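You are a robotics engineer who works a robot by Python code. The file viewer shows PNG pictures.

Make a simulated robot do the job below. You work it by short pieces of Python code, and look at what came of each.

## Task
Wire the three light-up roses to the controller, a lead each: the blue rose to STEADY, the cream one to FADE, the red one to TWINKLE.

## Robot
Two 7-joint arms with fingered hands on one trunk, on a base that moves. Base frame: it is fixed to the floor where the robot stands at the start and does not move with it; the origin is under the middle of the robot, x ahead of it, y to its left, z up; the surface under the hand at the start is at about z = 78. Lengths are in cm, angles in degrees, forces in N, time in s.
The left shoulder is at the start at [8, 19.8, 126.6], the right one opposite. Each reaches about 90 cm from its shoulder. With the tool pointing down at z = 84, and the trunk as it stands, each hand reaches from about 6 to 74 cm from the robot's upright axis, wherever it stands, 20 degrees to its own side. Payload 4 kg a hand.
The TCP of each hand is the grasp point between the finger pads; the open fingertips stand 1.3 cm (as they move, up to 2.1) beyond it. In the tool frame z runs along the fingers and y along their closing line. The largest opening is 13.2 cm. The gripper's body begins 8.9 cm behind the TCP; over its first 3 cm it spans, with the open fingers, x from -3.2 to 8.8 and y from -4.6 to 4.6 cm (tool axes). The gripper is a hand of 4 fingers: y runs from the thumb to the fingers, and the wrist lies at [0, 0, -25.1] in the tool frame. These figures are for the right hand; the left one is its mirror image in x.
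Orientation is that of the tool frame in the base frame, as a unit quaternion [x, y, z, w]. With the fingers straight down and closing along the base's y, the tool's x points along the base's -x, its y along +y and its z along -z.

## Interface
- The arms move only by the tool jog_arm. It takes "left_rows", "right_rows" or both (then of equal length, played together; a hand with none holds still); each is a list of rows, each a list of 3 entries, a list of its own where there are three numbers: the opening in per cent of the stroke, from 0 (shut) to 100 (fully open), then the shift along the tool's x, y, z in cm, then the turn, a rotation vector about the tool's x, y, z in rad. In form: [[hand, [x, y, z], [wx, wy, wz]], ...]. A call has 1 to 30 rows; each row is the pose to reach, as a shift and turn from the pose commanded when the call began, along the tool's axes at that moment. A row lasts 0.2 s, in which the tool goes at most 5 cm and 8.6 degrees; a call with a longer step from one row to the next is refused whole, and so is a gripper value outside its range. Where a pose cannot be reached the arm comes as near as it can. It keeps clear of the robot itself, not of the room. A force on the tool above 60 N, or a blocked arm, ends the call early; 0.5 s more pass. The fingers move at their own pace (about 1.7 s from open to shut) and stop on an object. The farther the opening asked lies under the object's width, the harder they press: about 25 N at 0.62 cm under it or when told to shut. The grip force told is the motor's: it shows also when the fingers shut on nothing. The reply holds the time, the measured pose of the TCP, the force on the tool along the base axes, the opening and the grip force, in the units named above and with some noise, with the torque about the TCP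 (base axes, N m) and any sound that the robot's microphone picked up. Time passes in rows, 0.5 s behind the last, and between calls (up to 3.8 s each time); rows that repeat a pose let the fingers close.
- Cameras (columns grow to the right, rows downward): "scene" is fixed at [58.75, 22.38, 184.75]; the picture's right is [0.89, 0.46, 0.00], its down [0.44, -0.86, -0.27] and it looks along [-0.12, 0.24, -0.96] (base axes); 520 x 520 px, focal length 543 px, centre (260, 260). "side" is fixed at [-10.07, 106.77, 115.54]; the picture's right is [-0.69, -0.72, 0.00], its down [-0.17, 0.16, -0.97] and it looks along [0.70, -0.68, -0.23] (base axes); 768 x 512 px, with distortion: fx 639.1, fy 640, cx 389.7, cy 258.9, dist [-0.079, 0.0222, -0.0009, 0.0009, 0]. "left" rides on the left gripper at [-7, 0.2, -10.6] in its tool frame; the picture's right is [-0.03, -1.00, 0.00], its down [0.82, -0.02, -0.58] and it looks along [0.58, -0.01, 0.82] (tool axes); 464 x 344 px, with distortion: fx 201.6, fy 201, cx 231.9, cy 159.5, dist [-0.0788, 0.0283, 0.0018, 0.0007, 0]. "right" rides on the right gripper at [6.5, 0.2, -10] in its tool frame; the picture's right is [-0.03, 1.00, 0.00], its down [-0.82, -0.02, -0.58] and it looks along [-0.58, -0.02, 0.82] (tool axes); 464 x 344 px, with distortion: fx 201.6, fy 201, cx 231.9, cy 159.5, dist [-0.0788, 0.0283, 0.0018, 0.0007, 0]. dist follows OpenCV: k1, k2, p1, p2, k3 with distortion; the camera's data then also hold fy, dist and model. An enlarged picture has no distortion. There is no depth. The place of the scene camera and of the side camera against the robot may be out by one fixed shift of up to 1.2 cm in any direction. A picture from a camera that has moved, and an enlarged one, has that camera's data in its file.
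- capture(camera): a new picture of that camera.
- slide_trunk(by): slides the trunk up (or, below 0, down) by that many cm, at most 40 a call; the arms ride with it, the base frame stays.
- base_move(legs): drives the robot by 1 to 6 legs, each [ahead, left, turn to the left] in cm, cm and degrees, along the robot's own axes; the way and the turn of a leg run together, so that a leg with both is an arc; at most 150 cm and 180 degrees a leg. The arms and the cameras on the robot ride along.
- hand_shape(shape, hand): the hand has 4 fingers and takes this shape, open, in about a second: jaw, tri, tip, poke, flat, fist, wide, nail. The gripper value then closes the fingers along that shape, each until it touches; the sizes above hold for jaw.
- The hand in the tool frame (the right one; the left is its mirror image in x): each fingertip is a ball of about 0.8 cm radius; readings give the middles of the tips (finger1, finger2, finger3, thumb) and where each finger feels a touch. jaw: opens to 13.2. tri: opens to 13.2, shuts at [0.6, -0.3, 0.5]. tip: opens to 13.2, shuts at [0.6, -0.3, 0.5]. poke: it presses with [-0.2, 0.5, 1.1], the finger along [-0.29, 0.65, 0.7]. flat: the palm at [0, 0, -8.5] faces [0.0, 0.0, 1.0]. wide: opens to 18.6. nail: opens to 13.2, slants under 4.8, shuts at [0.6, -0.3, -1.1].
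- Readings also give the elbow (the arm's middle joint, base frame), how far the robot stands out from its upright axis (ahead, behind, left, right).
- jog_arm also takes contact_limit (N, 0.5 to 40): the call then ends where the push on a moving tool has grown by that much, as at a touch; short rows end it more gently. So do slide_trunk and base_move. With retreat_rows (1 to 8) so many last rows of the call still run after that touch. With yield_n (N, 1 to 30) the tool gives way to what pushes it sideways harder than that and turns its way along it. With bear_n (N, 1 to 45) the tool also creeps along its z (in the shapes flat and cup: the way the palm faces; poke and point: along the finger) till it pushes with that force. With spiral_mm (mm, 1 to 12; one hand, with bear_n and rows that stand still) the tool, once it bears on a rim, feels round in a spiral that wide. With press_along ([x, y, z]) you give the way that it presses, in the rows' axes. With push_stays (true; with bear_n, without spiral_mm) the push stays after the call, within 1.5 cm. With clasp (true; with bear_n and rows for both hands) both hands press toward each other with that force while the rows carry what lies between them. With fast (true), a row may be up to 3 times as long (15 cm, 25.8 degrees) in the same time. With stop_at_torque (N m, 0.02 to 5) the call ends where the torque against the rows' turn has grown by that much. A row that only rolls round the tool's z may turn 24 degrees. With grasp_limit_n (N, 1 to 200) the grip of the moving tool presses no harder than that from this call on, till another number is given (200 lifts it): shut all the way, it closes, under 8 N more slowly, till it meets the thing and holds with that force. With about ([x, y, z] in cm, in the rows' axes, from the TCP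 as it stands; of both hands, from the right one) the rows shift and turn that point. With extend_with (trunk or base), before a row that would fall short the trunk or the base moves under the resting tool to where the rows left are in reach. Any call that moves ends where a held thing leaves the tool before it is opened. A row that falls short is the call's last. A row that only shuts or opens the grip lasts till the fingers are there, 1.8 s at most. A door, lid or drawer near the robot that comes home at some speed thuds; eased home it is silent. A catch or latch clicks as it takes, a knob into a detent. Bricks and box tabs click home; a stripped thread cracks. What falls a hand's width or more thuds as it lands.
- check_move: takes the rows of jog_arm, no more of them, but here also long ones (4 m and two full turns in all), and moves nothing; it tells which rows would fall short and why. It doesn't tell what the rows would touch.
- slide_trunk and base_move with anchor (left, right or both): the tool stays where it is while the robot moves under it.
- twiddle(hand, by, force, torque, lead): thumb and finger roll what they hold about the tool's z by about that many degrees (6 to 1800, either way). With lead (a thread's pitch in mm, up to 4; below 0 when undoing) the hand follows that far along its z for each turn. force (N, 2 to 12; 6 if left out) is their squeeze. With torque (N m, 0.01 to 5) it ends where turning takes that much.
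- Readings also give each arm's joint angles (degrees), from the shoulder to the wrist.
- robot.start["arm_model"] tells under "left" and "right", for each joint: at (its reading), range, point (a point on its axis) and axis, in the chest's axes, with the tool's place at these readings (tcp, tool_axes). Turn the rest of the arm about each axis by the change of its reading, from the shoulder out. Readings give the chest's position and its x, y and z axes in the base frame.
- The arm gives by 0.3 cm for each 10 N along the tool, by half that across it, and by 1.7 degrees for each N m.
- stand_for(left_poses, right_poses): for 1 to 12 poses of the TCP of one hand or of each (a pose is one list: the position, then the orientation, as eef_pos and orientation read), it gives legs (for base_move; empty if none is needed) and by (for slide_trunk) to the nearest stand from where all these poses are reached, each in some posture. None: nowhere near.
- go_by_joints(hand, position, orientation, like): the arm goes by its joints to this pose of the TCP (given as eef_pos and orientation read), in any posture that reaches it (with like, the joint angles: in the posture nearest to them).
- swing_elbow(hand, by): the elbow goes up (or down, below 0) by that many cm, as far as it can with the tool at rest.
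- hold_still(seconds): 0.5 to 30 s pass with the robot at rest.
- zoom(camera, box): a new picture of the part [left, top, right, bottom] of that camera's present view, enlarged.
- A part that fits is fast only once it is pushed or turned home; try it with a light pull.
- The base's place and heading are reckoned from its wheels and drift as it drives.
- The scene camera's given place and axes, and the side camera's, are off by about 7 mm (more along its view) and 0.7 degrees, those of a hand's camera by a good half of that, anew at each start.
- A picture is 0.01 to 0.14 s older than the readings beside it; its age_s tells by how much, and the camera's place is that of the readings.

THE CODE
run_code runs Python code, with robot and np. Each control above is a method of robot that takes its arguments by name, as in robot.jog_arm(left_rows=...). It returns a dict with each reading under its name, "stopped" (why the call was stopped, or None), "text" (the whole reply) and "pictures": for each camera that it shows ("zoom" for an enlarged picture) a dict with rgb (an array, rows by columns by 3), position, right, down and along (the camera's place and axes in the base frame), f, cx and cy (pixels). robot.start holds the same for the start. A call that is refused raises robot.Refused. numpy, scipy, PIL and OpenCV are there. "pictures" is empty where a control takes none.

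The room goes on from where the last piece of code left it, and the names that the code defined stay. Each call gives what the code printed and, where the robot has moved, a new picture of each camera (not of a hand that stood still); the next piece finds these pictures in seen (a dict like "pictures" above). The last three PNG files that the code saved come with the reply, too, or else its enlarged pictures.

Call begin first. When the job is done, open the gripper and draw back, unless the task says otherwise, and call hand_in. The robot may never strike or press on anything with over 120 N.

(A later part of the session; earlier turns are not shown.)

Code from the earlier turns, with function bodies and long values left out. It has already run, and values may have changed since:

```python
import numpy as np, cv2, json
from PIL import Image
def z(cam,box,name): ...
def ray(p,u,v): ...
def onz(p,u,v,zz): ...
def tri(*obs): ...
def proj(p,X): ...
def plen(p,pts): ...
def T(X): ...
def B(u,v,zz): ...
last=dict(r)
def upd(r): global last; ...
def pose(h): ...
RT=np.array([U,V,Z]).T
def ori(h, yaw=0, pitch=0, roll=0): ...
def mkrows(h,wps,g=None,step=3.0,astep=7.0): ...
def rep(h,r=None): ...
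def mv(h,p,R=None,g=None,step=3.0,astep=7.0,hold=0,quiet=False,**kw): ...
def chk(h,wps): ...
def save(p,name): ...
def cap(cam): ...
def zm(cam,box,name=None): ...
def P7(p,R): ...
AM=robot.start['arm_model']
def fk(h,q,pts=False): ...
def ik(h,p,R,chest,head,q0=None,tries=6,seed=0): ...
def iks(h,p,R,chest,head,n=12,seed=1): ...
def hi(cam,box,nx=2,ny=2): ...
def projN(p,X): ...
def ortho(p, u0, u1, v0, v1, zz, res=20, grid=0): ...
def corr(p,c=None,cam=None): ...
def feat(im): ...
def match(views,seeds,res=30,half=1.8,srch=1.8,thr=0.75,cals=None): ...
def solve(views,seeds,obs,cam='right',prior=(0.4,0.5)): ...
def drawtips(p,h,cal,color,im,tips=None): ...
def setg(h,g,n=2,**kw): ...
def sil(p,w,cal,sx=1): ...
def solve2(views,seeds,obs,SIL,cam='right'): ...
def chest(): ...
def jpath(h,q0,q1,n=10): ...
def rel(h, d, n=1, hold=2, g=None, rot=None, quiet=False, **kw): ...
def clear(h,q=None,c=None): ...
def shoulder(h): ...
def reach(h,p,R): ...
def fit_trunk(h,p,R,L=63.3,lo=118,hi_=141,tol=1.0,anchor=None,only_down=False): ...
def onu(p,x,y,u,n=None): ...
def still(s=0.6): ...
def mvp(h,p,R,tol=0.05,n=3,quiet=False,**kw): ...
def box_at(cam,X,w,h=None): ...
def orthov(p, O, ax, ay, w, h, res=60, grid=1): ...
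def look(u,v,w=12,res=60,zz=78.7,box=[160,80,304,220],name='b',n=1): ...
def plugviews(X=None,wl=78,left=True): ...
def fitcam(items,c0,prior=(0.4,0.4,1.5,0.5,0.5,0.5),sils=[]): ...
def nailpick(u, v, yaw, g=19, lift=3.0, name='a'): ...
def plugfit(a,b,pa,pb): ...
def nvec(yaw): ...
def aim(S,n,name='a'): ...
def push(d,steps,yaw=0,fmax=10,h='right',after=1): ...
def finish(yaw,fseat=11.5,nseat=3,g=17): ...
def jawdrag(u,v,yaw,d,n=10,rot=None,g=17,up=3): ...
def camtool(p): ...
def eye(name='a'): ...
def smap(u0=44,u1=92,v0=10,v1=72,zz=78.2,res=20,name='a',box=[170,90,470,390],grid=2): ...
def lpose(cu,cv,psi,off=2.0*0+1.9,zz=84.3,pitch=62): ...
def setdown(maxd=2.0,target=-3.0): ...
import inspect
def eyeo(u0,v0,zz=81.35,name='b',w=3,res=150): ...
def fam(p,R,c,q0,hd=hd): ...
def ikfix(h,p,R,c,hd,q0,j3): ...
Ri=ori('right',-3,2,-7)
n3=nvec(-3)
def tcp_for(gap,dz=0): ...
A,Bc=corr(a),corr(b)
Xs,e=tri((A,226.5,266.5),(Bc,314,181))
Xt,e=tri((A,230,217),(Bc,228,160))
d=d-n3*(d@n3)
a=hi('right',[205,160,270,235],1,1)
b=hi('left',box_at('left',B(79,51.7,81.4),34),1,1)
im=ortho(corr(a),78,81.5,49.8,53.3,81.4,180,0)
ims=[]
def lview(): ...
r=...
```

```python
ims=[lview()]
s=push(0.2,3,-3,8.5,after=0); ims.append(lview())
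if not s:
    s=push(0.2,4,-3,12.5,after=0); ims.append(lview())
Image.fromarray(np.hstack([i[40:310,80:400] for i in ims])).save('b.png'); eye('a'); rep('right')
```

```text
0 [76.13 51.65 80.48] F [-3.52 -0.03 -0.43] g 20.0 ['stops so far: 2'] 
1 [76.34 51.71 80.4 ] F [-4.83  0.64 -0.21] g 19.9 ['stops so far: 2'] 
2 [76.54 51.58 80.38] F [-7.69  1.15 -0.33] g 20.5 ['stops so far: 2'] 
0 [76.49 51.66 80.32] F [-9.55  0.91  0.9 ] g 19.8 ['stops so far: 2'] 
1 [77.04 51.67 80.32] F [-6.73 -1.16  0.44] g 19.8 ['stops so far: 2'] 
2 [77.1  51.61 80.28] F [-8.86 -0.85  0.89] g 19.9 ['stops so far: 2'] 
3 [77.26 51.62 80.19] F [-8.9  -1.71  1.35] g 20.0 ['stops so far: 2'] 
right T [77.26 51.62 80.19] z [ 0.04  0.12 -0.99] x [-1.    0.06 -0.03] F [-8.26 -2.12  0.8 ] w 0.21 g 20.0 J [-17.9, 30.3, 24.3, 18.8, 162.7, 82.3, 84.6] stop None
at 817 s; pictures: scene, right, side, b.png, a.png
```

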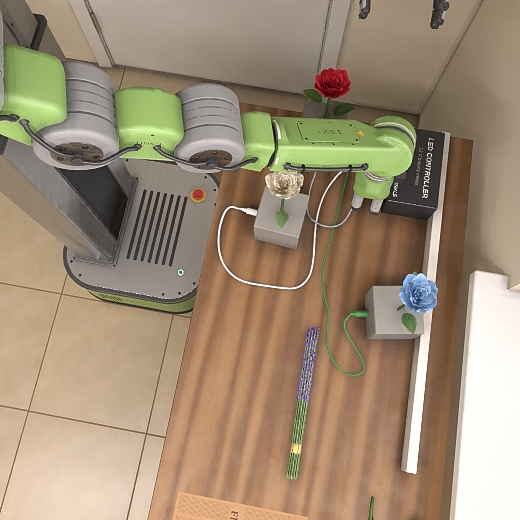

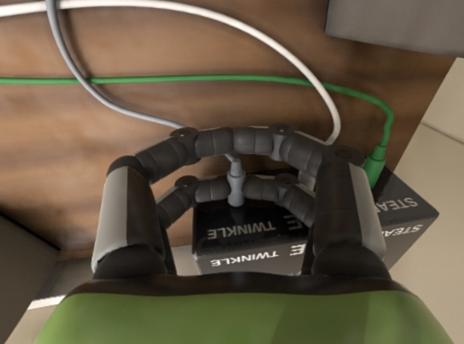

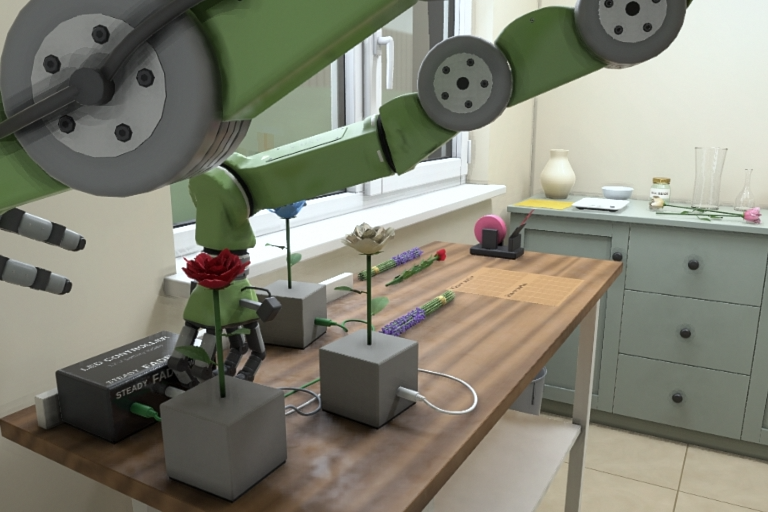

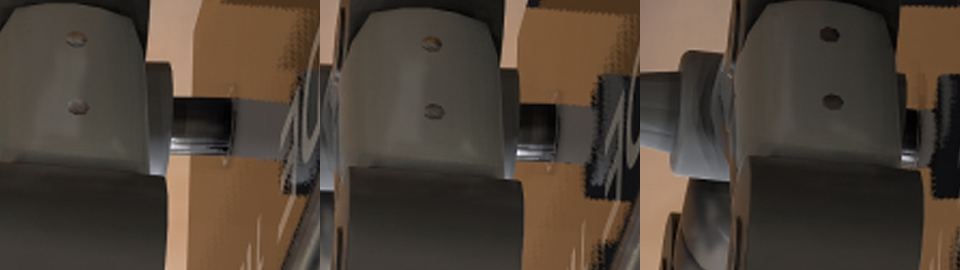

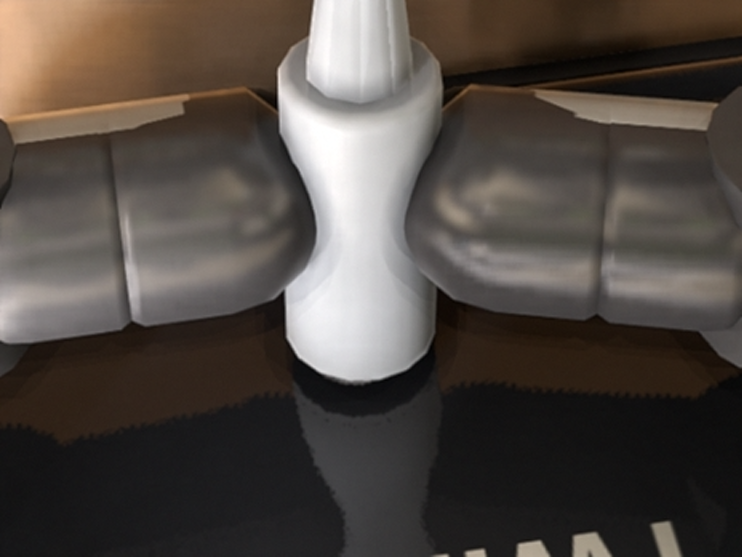

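```python
q=hi('scene',[370,110,470,230],1,1); save(q,'a')
im=ortho(corr(q),78,96,44,68,84.6,40,2); Image.fromarray(im).save('b.png')
b=hi('left',box_at('left',B(85,55,82),150),2,2); save(b,'c')
```

```text
at 817 s; pictures: a.png, b.png, c.png
```

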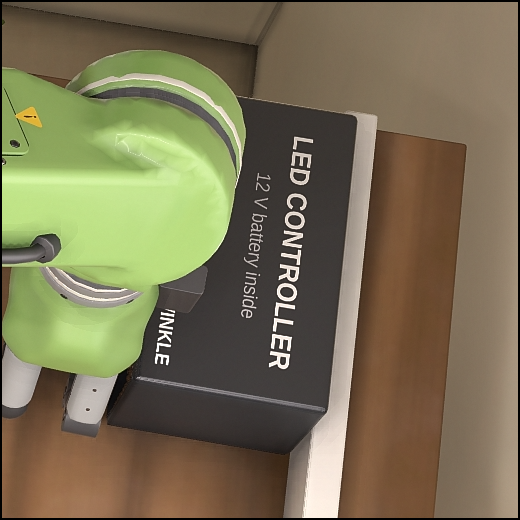

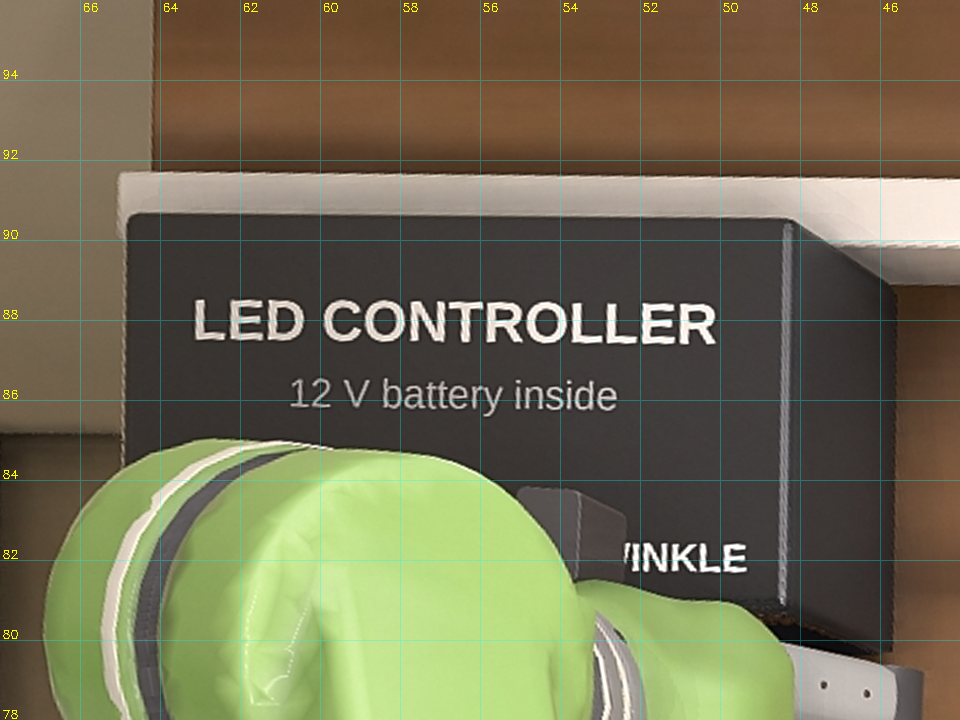

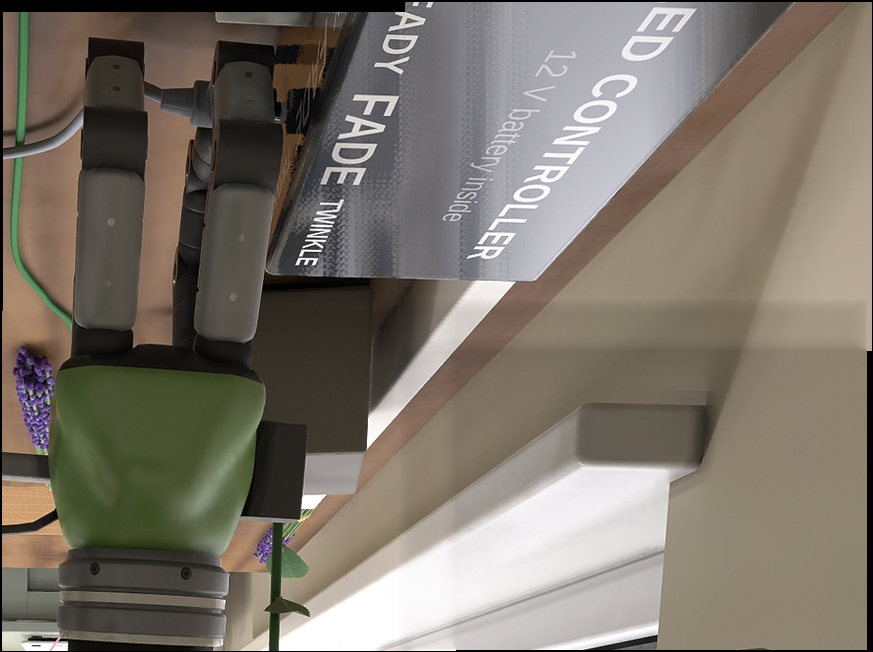

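```python
r=rel('right',[-0.05,-0.21,0.1],3,3,rot=[0,0,3.0])
ims=[lview()]
s=push(0.15,4,0,13,after=0); ims.append(lview())
Image.fromarray(np.hstack([i[40:310,80:460] for i in ims])).save('b.png'); eye('a'); rep('right')
```

```text
right T [77.26 51.28 80.4 ] z [ 0.03  0.12 -0.99] x [-1.    0.   -0.03] F [-6.55 -0.96 -1.1 ] w 0.21 g 20.1 J [-17.6, 30.0, 24.9, 18.6, 162.7, 82.7, 81.0] stop None
  > right_mean force: [-6.61, -2.71, -0.2]
  > right_touch: [-, [-1.97, 0.61, -1.21], [-1.85, -0.58, -1.23], -]
  > stops so far: 2
0 [77.4  51.36 80.41] F [-7.95 -1.48  0.25] g 19.7 ['heard: snap', 'stops so far: 2'] 
right T [77.4  51.36 80.41] z [ 0.03  0.12 -0.99] x [-1.    0.   -0.03] F [-8.18 -1.51  0.4 ] w 0.21 g 19.7 J [-17.6, 30.9, 24.0, 18.3, 162.9, 82.3, 81.1] stop None
at 819 s; pictures: scene, right, side, b.png, a.png
```

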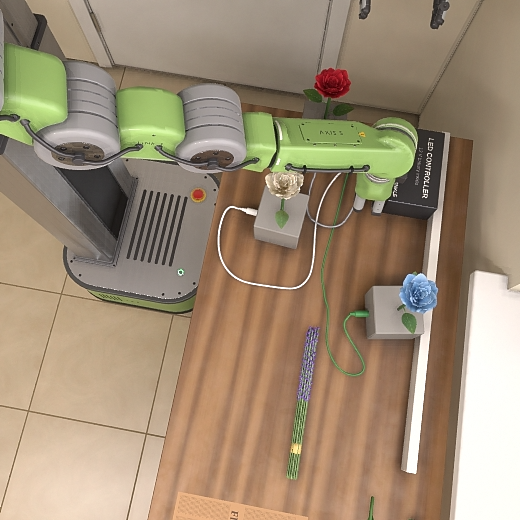

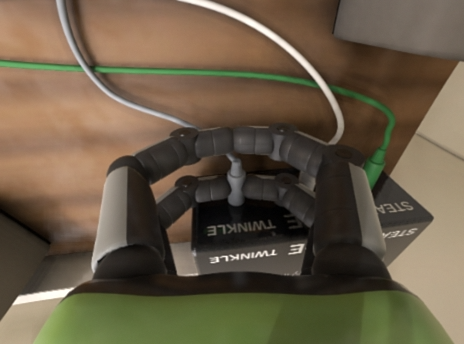

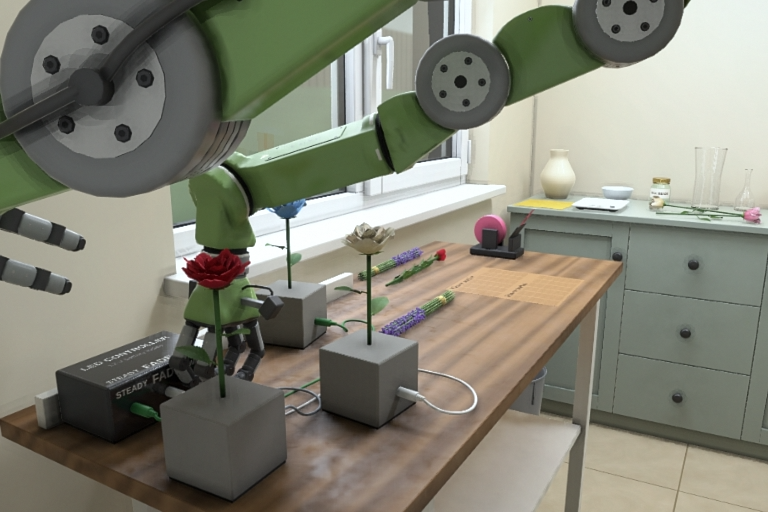

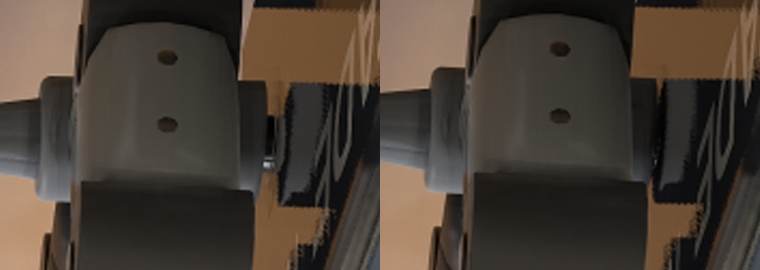

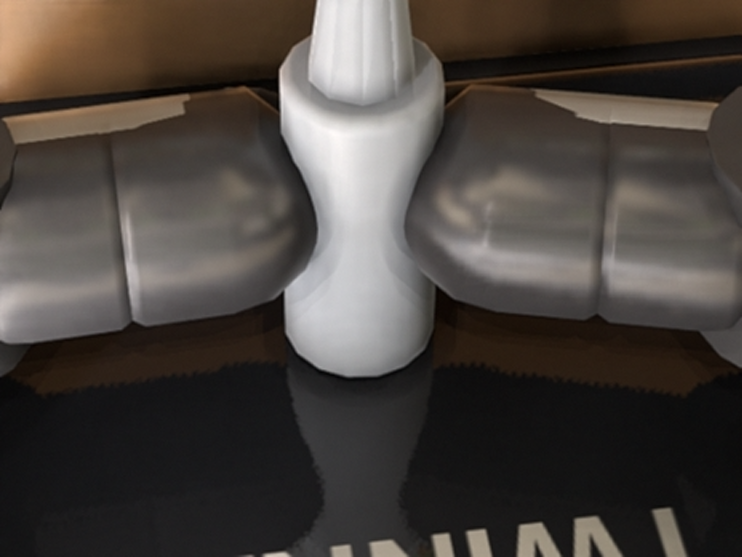

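```python
finish(0,fseat=11,nseat=2,g=12); eye('a'); print(last.get('right_touch'))
save(hi('right',[170,110,370,260],2,1),'b')
```

```text
seat [77.44 51.39 80.38] [-7.9  -2.07  0.37]
seat [77.63 51.34 80.37] [-10.58  -1.83   0.76]
pull [77.61 51.31 80.4 ] [-7.37 -1.39 -0.31] []
pull [77.59 51.32 80.39] [-5.19 -1.49 -0.35] []
pull [77.57 51.32 80.4 ] [-3.09 -1.98 -1.48] []
pull [77.34 51.47 80.31] [ 0.32 -1.56 -1.91] []
pull [77.31 51.49 80.36] [ 2.95 -1.85 -2.8 ] []
right T [77.4  51.38 80.46] z [ 0.03  0.12 -0.99] x [-1.    0.   -0.03] F [-1.02  0.41  0.  ] w 1.57 g 0.0 J [-17.6, 29.3, 25.6, 19.1, 162.5, 83.1, 80.7] stop None
  > right_mean force: [0.48, -0.03, -0.25]
  > stops so far: 2
[None, [-1.89, 0.53, -1.04], [-1.92, -0.55, -1.1], None]
at 827 s; pictures: scene, right, side, a.png, b.png
```

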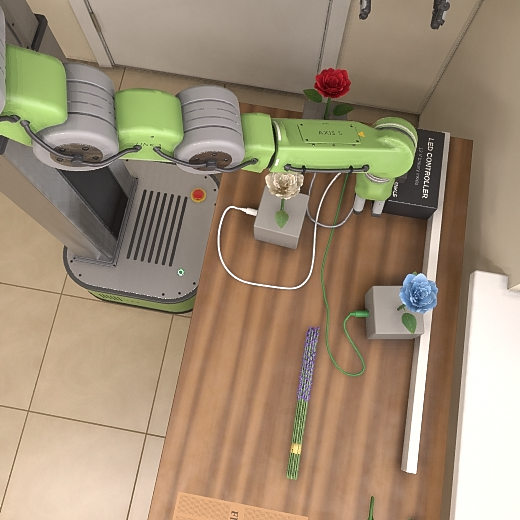

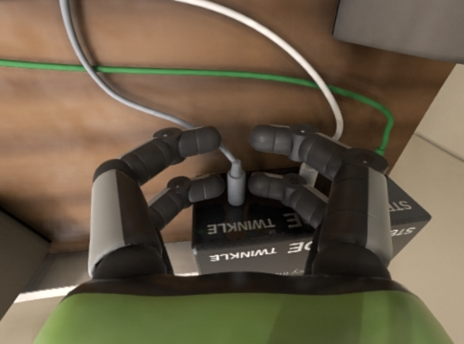

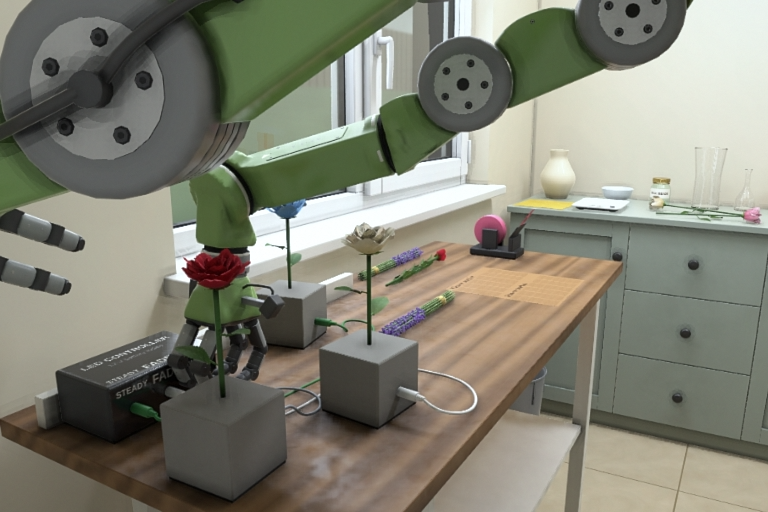

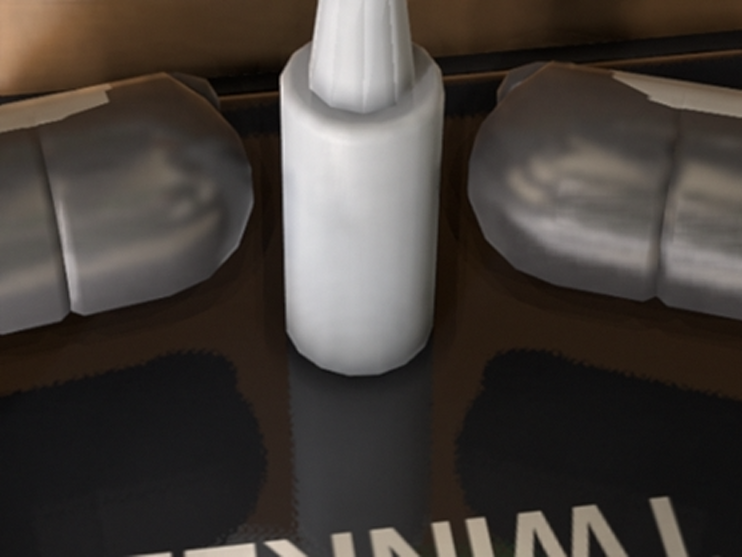

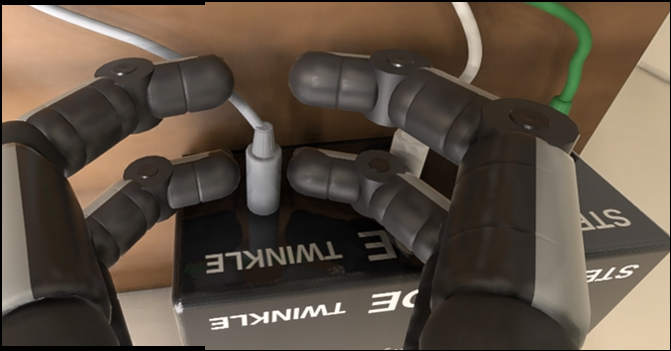

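```python
r=rel('right',[-0.35,-0.33,2.8],7,1,contact_limit=2.5)
r=mv('right',B(76,48.5,92),ori('right',0),step=1.0,astep=2.5,hold=1,contact_limit=3); print(clear('right')[0])
r=mv('right',B(77,48,104),ori('right',0),step=1.5,astep=2.5,hold=2); print(clear('right')[0])
p=hi('right',[110,0,380,190],2,2); save(p,'a')
im=ortho(corr(p),58,86,34,68,78.3,28,2); Image.fromarray(im).save('b.png')
```

```text
right T [76.86 51.22 83.34] z [ 0.03  0.12 -0.99] x [-1.    0.   -0.03] F [-0.68 -0.53 -0.9 ] w 1.57 g 0.0 J [-17.5, 22.6, 35.1, 22.0, 159.5, 90.5, 78.5] stop None
  > stops so far: 2
right T [76.17 48.35 91.95] z [-0.  0. -1.] x [-1. -0.  0.] F [0.54 0.05 0.1 ] w 1.57 g 0.1 J [-17.7, 15.2, 54.0, 22.5, 143.8, 111.8, 70.3] stop None
  > stops so far: 2
{'cream': array([11. ,  7.7, 14.8]), 'red': array([14.4,  8.2, 25.4]), 'blue': array([19.1, 14.7, 34.1])}
right T [ 76.9   47.89 104.02] z [-0. -0. -1.] x [-1. -0.  0.] F [ 0.28 -0.81 -0.3 ] w 1.57 g 0.1 J [-17.2, 18.2, 68.6, 17.3, 132.1, 130.9, 58.5] stop None
  > right_mean force: [-0.06, -0.28, -0.04]
  > stops so far: 2
{'cream': array([19.2, 13.3, 19.5]), 'red': array([23.8, 13.8, 28.5]), 'blue': array([27.8, 17.7, 36.3])}
at 836 s; pictures: scene, right, side, a.png, b.png
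```

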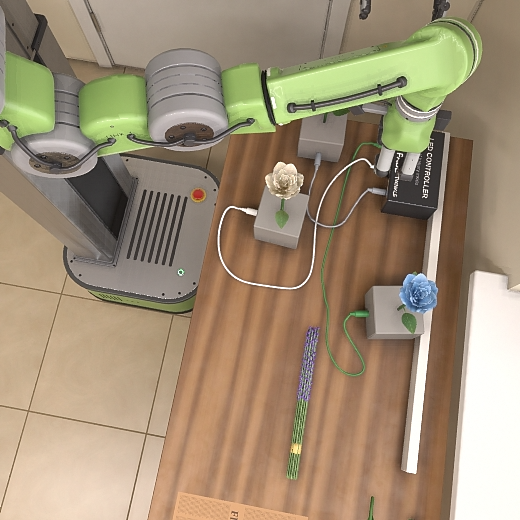

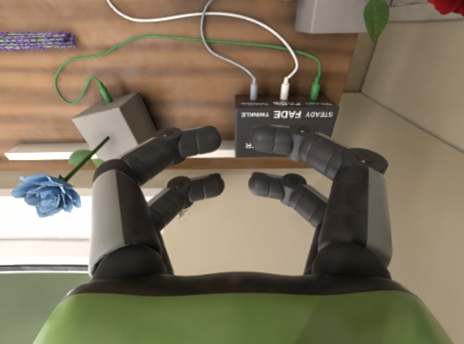

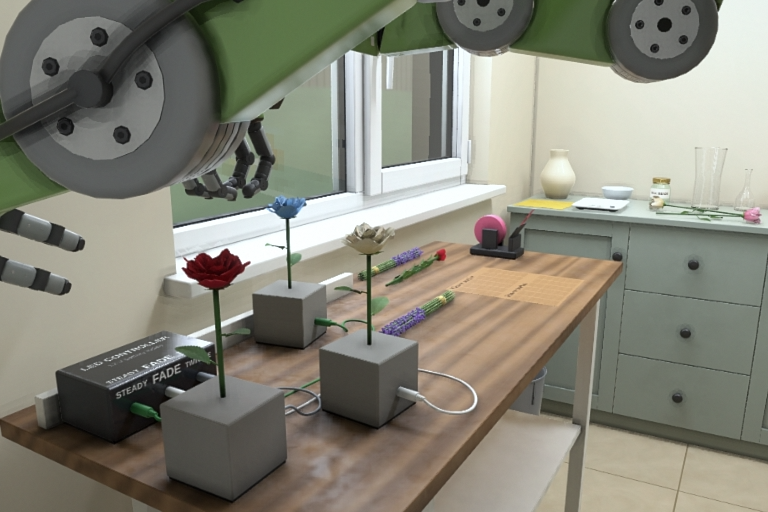

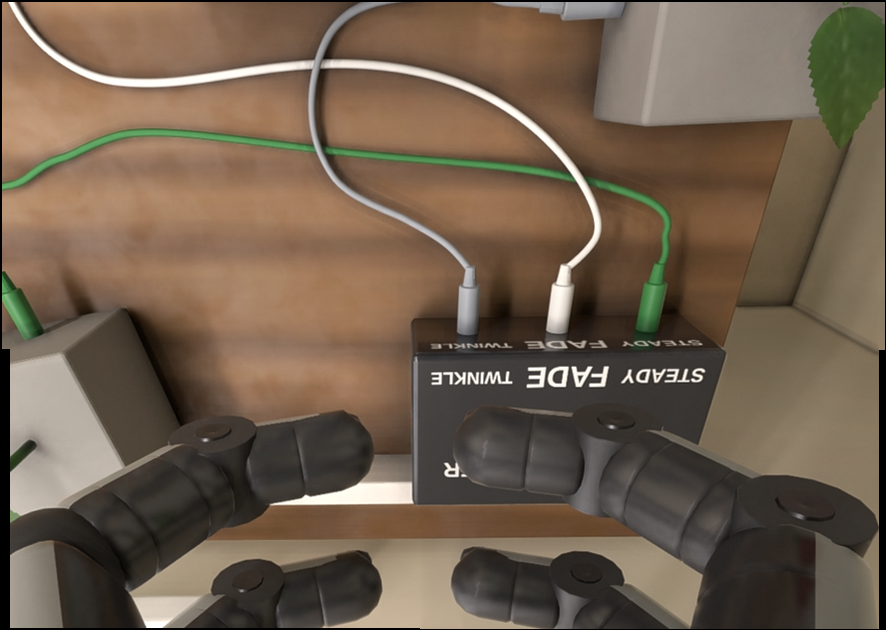

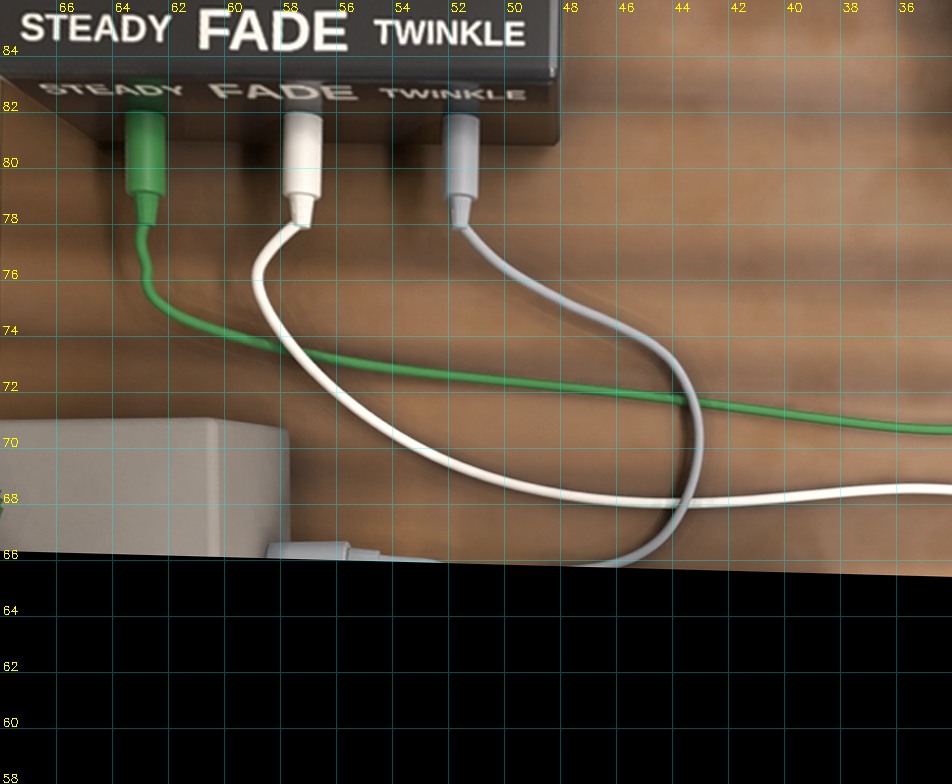

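```python
r=mv('right',B(72,42,115),ori('right',0),step=2,hold=0)
r=mv('right',B(70,22,119),ori('right',0),step=2.5,hold=1); print(clear('right'))
s0=robot.start['pictures']['scene']; s1=cap('scene')
s0c=dict(s0); s0c['cam']='scene'; s1c=dict(s1); s1c['cam']='scene'
i0=ortho(corr(s0c),52,92,34,70,86.1,20,2); i1=ortho(corr(s1c),52,92,34,70,86.1,20,2)
Image.fromarray(np.hstack([i0,i1])).save('a.png')
```

```text
right T [ 72.08  42.06 114.81] z [ 0.    0.01 -1.  ] x [-1.    0.01 -0.  ] F [ 0.16 -0.15  0.2 ] w 1.57 g 0.0 J [-11.6, 7.1, 95.7, 14.4, 110.5, 159.2, 31.5] stop None
  > stops so far: 2
right T [ 72.19  39.95 115.35] z [ 0.    0.01 -1.  ] x [-1.    0.01 -0.  ] F [-0.57 -0.14 -0.5 ] w 1.57 g 0.0 J [-9.0, 6.3, 97.0, 14.7, 107.6, 162.4, 26.0] stop None
  > right hand out of reach, approached as far as the arm can: row 2 (row 2: joint 3, 6 at its end (1 is at the shoulder); short by 2.2 cm and 0.0 degrees)
  > stops so far: 2
({'cream': array([25.6, 19.8, 25.2]), 'red': array([34.2, 25.5, 35.3]), 'blue': array([35.5, 22.9, 41.2])}, array([ 43.18,  35.47, 129.56]))
at 839 s; pictures: scene, right, side, a.png
```

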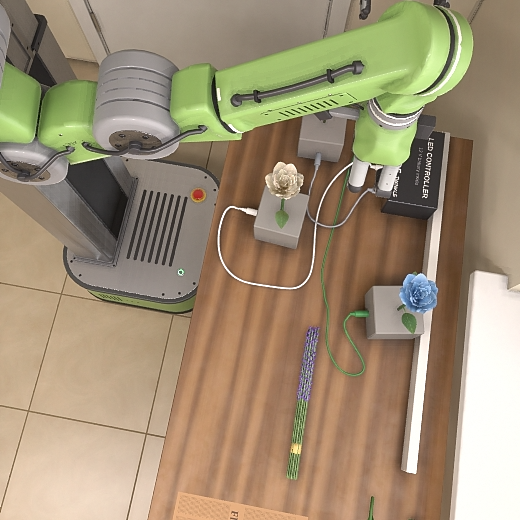

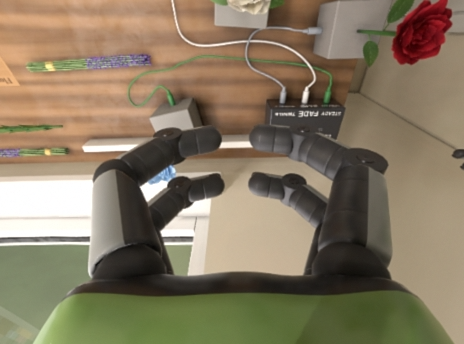

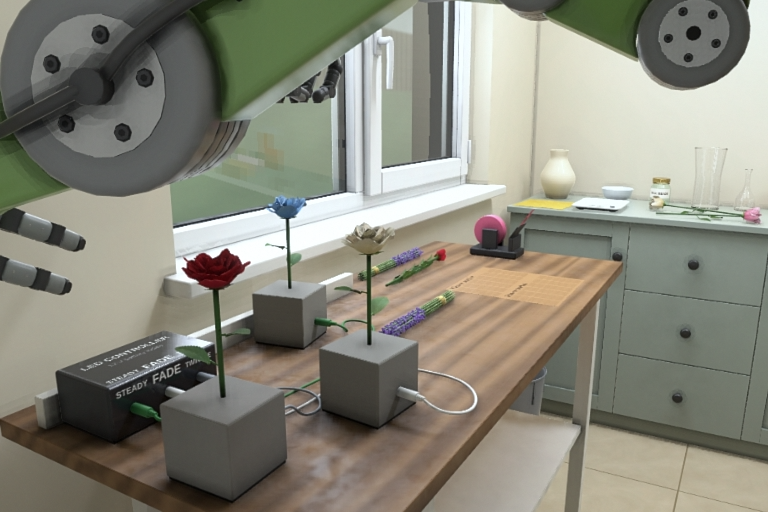

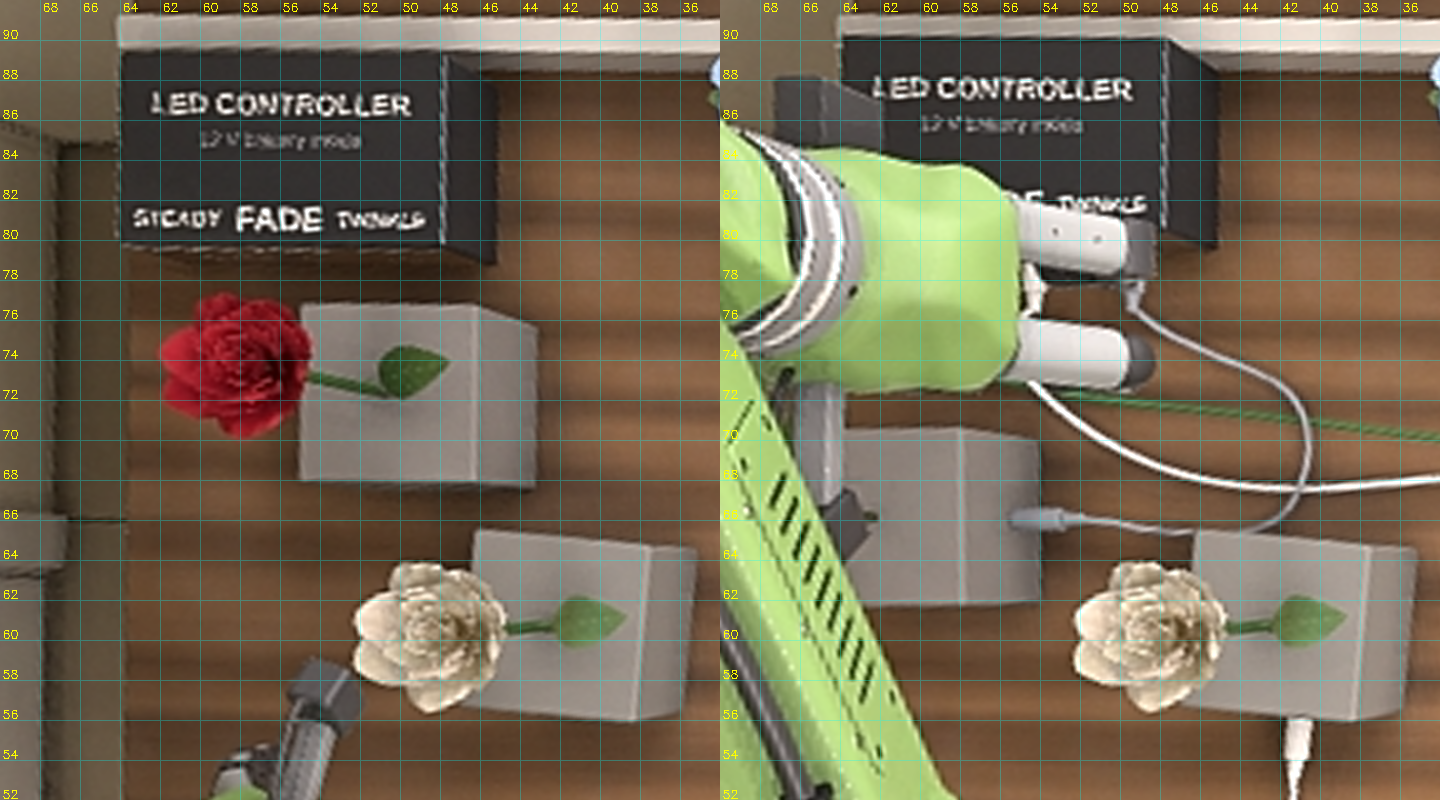

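```python
r=mv('right',B(76,36,114),ori('right',0,25),step=1.5,astep=4,hold=0)
r=mv('right',B(78,18,115),ori('right',0,40),step=2,astep=4,hold=1); print(clear('right'))
print(AM['left']['range'], T(shoulder('left')), last['left_joint angles'])
c0,hd=chest()
pp=[]
p,R=lpose(66.4,62.2,90,off=1.85,zz=84); pp.append(('pre',p-R.apply([0,0,7]),R)); pp.append(('g',p,R))
for nm,(cu,cv,ps) in (('50',(66.4,61.5,50)),('25',(66.4,60.5,25)),('fin',(70.1,53.1,10))):
    p,R=lpose(cu,cv,ps,off=1.85,zz=84); pp.append((nm,p,R))
pp.append(('ret',p-R.apply([0,0,9]),R))
for du,dv,zc in ((-18.5,0,120),(-18.5,4,120),(-16,4,124),(-21,4,116)):
    c=c0+RT@np.array([du,dv,0]); c[2]=zc; sh=shoulder('left')+(c-c0); q=np.array(last['left_joint angles'])
    print('stand',du,dv,zc,T(sh))
    for nm,p,R in pp[::-1]:
        e,q=ik('left',p,R,c,hd,q,tries=1); print('  ',nm,round(e,2),np.round(q),np.linalg.norm(p-R.apply([0,0,25.1])-sh).round(1))
```

```text
right T [ 75.92  35.77 114.  ] z [ 0.42 -0.   -0.91] x [-0.91 -0.01 -0.42] F [ 0.41 -0.02  0.  ] w 1.57 g 0.1 J [-4.6, -10.1, 77.5, 64.7, 126.9, 136.5, 41.0] stop None
  > stops so far: 2
right T [ 77.91  18.19 115.04] z [ 0.64  0.   -0.77] x [-0.77  0.   -0.64] F [0.6  0.97 0.6 ] w 1.57 g 0.1 J [22.2, -7.6, 64.9, 76.1, 155.4, 117.4, 34.1] stop None
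  > stops so far: 2
({'cream': array([20.7, 26.3, 20.3]), 'red': array([36.5, 40.9, 36. ]), 'blue': array([32.4, 19.3, 37.9])}, array([ 38.75,  27.52, 116.22]))
[[-107.0, 107.0], [-66.0, 124.0], [-26.0, 95.0], [2.0, 147.0], [-164.0, 164.0], [-164.0, 164.0], [-172.0, 172.0]] [ 26.57  72.41 138.96] [28.0, 37.2, 8.3, 48.9, 128.2, -156.2, -122.6]
stand -18.5 0 120 [  8.07  72.41 120.07]
   ret 0.0 [  13.   45.    4.   48.  102. -117. -136.] 61.2
   fin 0.0 [   5.   50.   -2.   40.   93. -101. -148.] 62.9
   25 0.0 [  12.   23.    8.   71.   91. -102. -130.] 54.8
   50 0.0 [   7.    6.   12.   93.   67.  -78. -116.] 47.0
   g 0.0 [-16.  -0.   9. 104.  -1. -63. -54.] 43.3
   pre 0.0 [-19. -10.  13. 117.  -0. -72. -50.] 36.6
stand -18.5 4 120 [  8.07  76.41 120.07]
   ret 0.0 [   9.   43.    5.   50.   99. -113. -135.] 60.5
   fin 0.0 [   1.   49.   -2.   41.   91.  -97. -148.] 62.8
   25 0.0 [   8.   22.    9.   73.   88.  -97. -129.] 54.3
   50 0.0 [   2.    5.   12.   93.   61.  -74. -113.] 46.7
   g 0.0 [-22.   2.   9. 101.  -7. -64. -47.] 44.4
   pre 0.0 [-26.  -7.  13. 114.  -6. -75. -43.] 37.9
stand -16 4 124 [ 10.57  76.41 124.07]
   ret 0.0 [  10.   37.    5.   54.   99. -112. -138.] 59.7
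   fin 0.0 [   1.   43.   -1.   45.   91.  -95. -150.] 62.2
   25 0.0 [   8.   17.    7.   75.   88.  -95. -134.] 54.0
   50 0.0 [   2.    1.   10.   94.   62.  -68. -119.] 46.9
   g 0.0 [-23.  -2.   6. 101. -13. -58. -43.] 44.9
   pre 0.0 [-28. -11.   9. 115. -12. -68. -39.] 38.5
stand -21 4 116 [  5.57  76.41 116.07]
   ret 0.0 [   9.   51.    3.   45.   99. -113. -134.] 61.7
   fin 0.0 [   1.   58.   -4.   34.   91.  -97. -147.] 63.7
   25 0.0 [   7.   28.    9.   71.   88. -100. -125.] 54.9
   50 0.0 [   2.   11.   13.   92.   61.  -79. -107.] 47.0
   g 0.0 [-20.   7.  11. 100.  -2. -70. -49.] 44.4
   pre 0.0 [-24.  -2.  16. 113.  -0. -81. -45.] 37.8
at 843 s; pictures: scene, right, side
```

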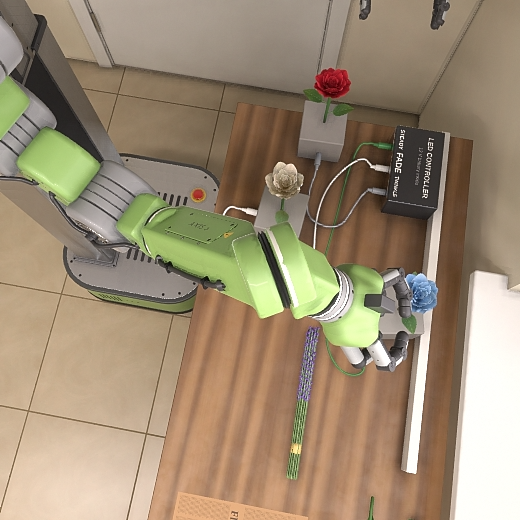

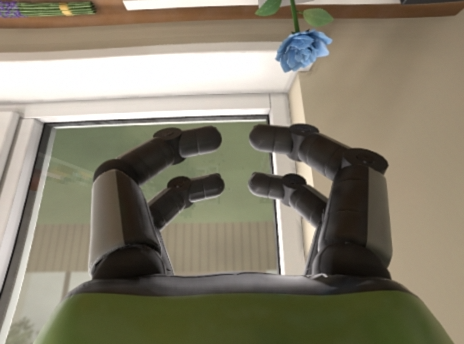

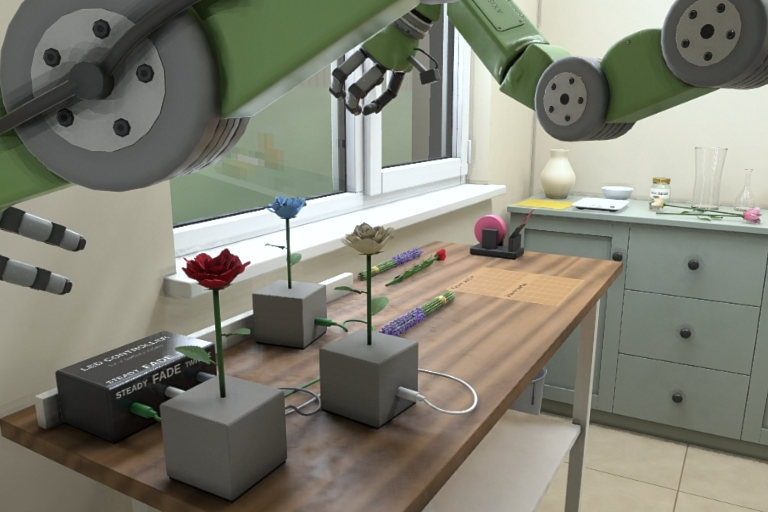

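```python
r=upd(robot.base_move(legs=[[-16.5,0,0]])); print(r['stopped'],[l for l in r['text'].split('\n') if 'robot x' in l or 'heard' in l],T(pose('right')[0]),T(pose('left')[0]),T(shoulder('left')))
r=upd(robot.slide_trunk(by=123-chest()[0][2])); print(r['stopped'],chest()[0],T(pose('right')[0]),T(pose('left')[0]), clear('right'))
p,R=lpose(66.4,62.2,90,off=1.85,zz=84); pre=p-R.apply([0,0,9])
print(T(pre))
chk('left',[(B(55,72,90),ori('left',-60,62)),(B(54,66,90),ori('left',-25,62)),(pre,R),(p,R)])
```

```text
None ['robot x, y, heading: [-13.29, 51.57, 15.8]'] [ 61.31  18.65 115.24] [ 59.49  76.26 103.34] [ 10.    72.85 138.88]
None [-13.24  51.72 123.17] [61.63 18.84 99.28] [59.69 76.14 87.31] ({'cream': array([23.1, 16.4, 30.2]), 'red': array([40.8, 36.5, 44.7]), 'blue': array([34.4, 22.2, 51.8])}, array([ 22.26,  27.92, 100.4 ]))
[56.6  62.2  88.23]
every row is in reach
left fingertips at the last pose, as now bent (base frame): [[45.4, 71.9, 82.3], [47.0, 72.4, 85.4], [43.3, 84.7, 85.4], [41.6, 84.3, 82.3]]
at 848 s; pictures: scene, right, left, side
```

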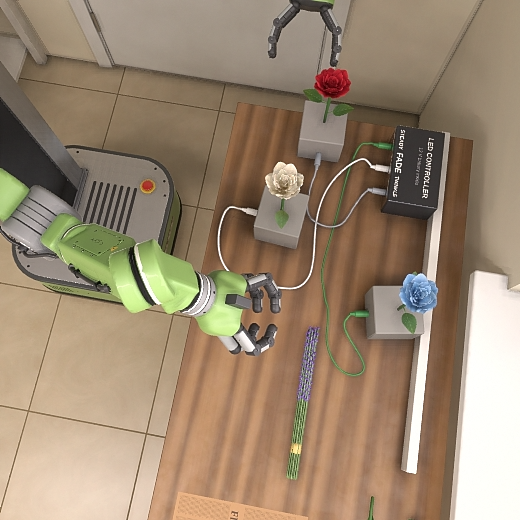

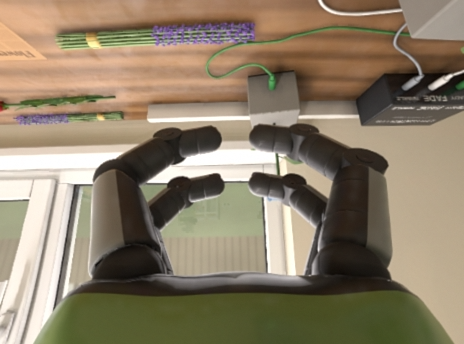

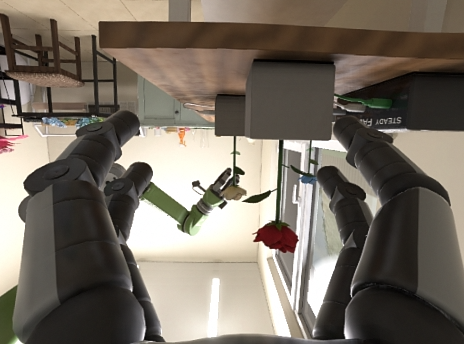

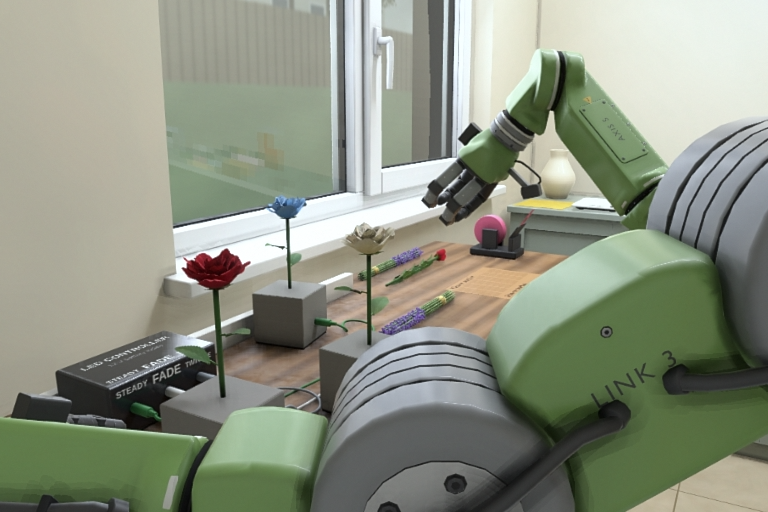

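```python
setg('left',100,2)
r=mv('left',B(54,73,90),ori('left',-60,62),step=1.5,astep=4,hold=0)
r=mv('left',B(52.5,67,90),ori('left',-25,62),step=1.5,astep=4,hold=0)
r=mv('left',pre,R,step=1.2,astep=4,hold=2)
still(0.5)
l=hi('left',[110,0,354,240],2,2); save(l,'a')
q=hi('scene',[250,70,420,240],2,2); im=ortho(corr(q),50,84,40,74,86.1,26,2); Image.fromarray(im).save('b.png')
```

```text
left T [53.98 72.89 90.03] z [ 0.44 -0.76 -0.47] x [ 0.24 -0.41  0.88] F [-0.05 -0.51  0.7 ] w 13.22 g 0.2 J [31.0, -1.3, 20.6, 96.9, 109.8, -127.6, -111.4] stop None
  > stops so far: 2
left T [52.6  67.05 90.  ] z [ 0.8  -0.38 -0.47] x [ 0.43 -0.2   0.88] F [1.16 0.38 0.9 ] w 13.22 g 0.1 J [10.1, -26.0, 17.7, 125.8, 55.3, -76.5, -102.4] stop None
  > stops so far: 2
left T [56.38 62.27 88.48] z [ 0.89 -0.   -0.46] x [0.46 0.   0.89] F [ 0.57 -0.17  0.2 ] w 13.22 g 0.0 J [-23.6, -20.1, 17.0, 118.1, -7.2, -67.4, -45.2] stop None
  > left_mean force: [-0.05, 0.04, -0.19]
  > stops so far: 2
at 857 s; pictures: scene, left, side, a.png, b.png
```

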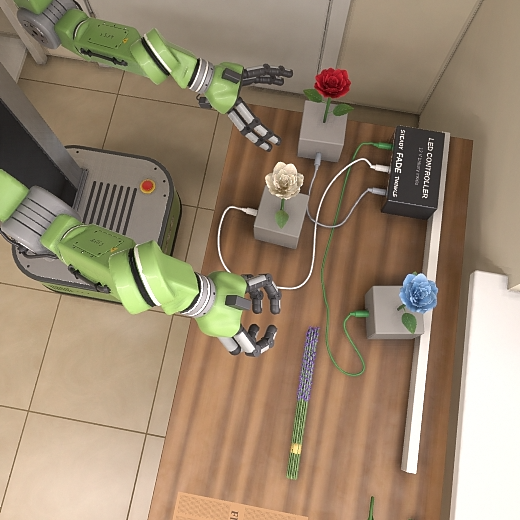

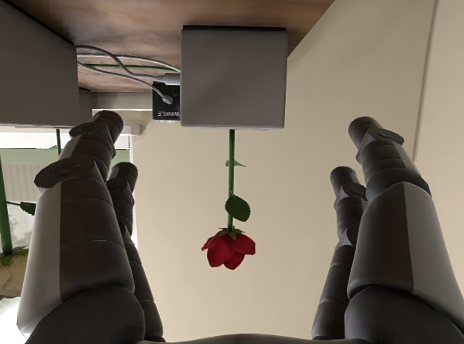

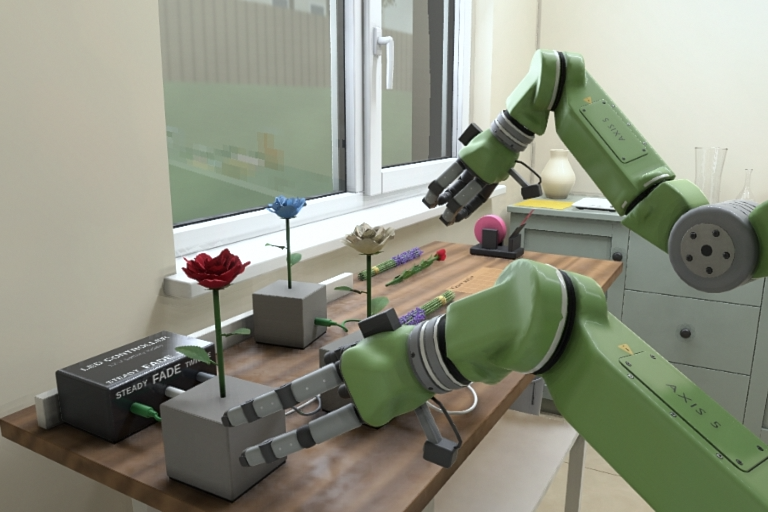

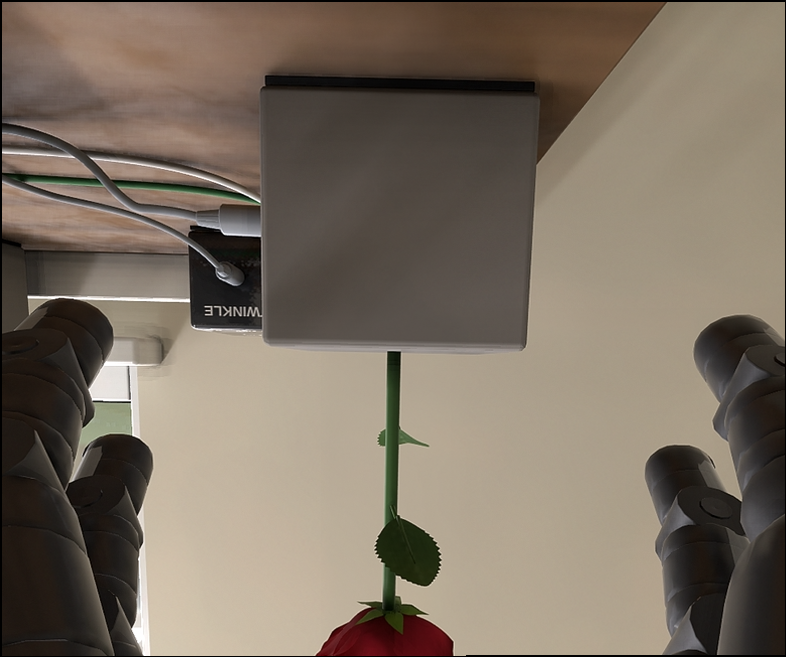

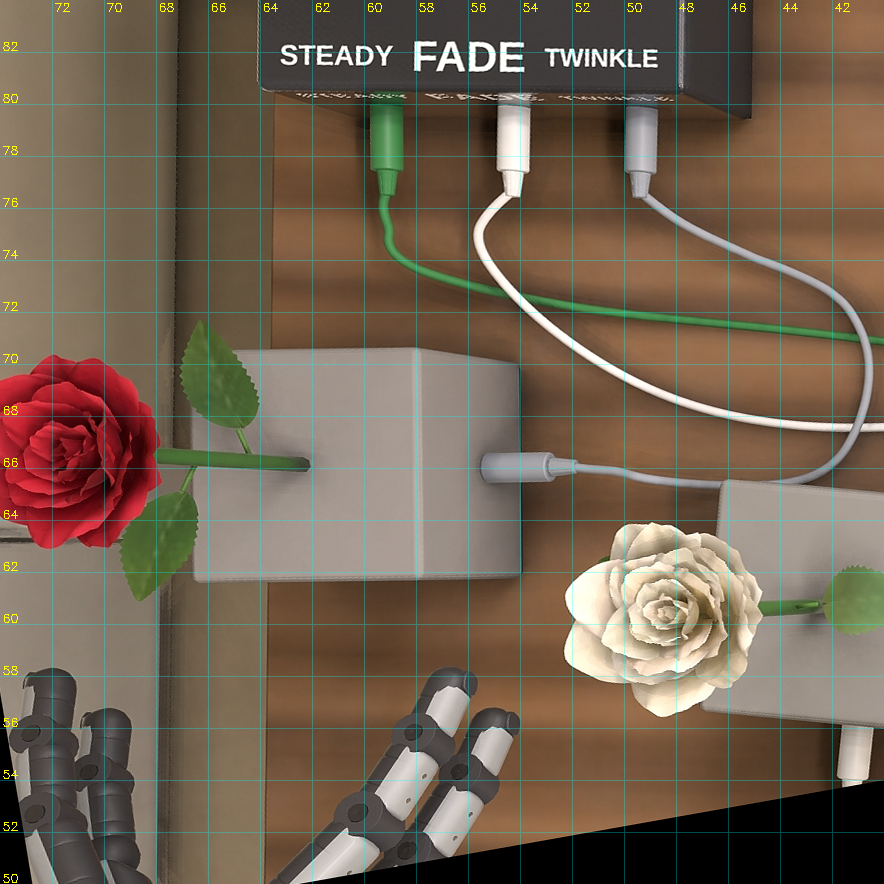

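```python
L=corr(l)
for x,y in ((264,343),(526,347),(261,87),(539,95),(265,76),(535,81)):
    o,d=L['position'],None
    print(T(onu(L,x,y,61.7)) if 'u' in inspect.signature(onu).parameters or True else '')
```

```text
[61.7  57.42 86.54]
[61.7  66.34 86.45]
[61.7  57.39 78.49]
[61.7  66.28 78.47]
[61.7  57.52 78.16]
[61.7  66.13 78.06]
at 857 s; pictures: none, as the robot has not moved
```

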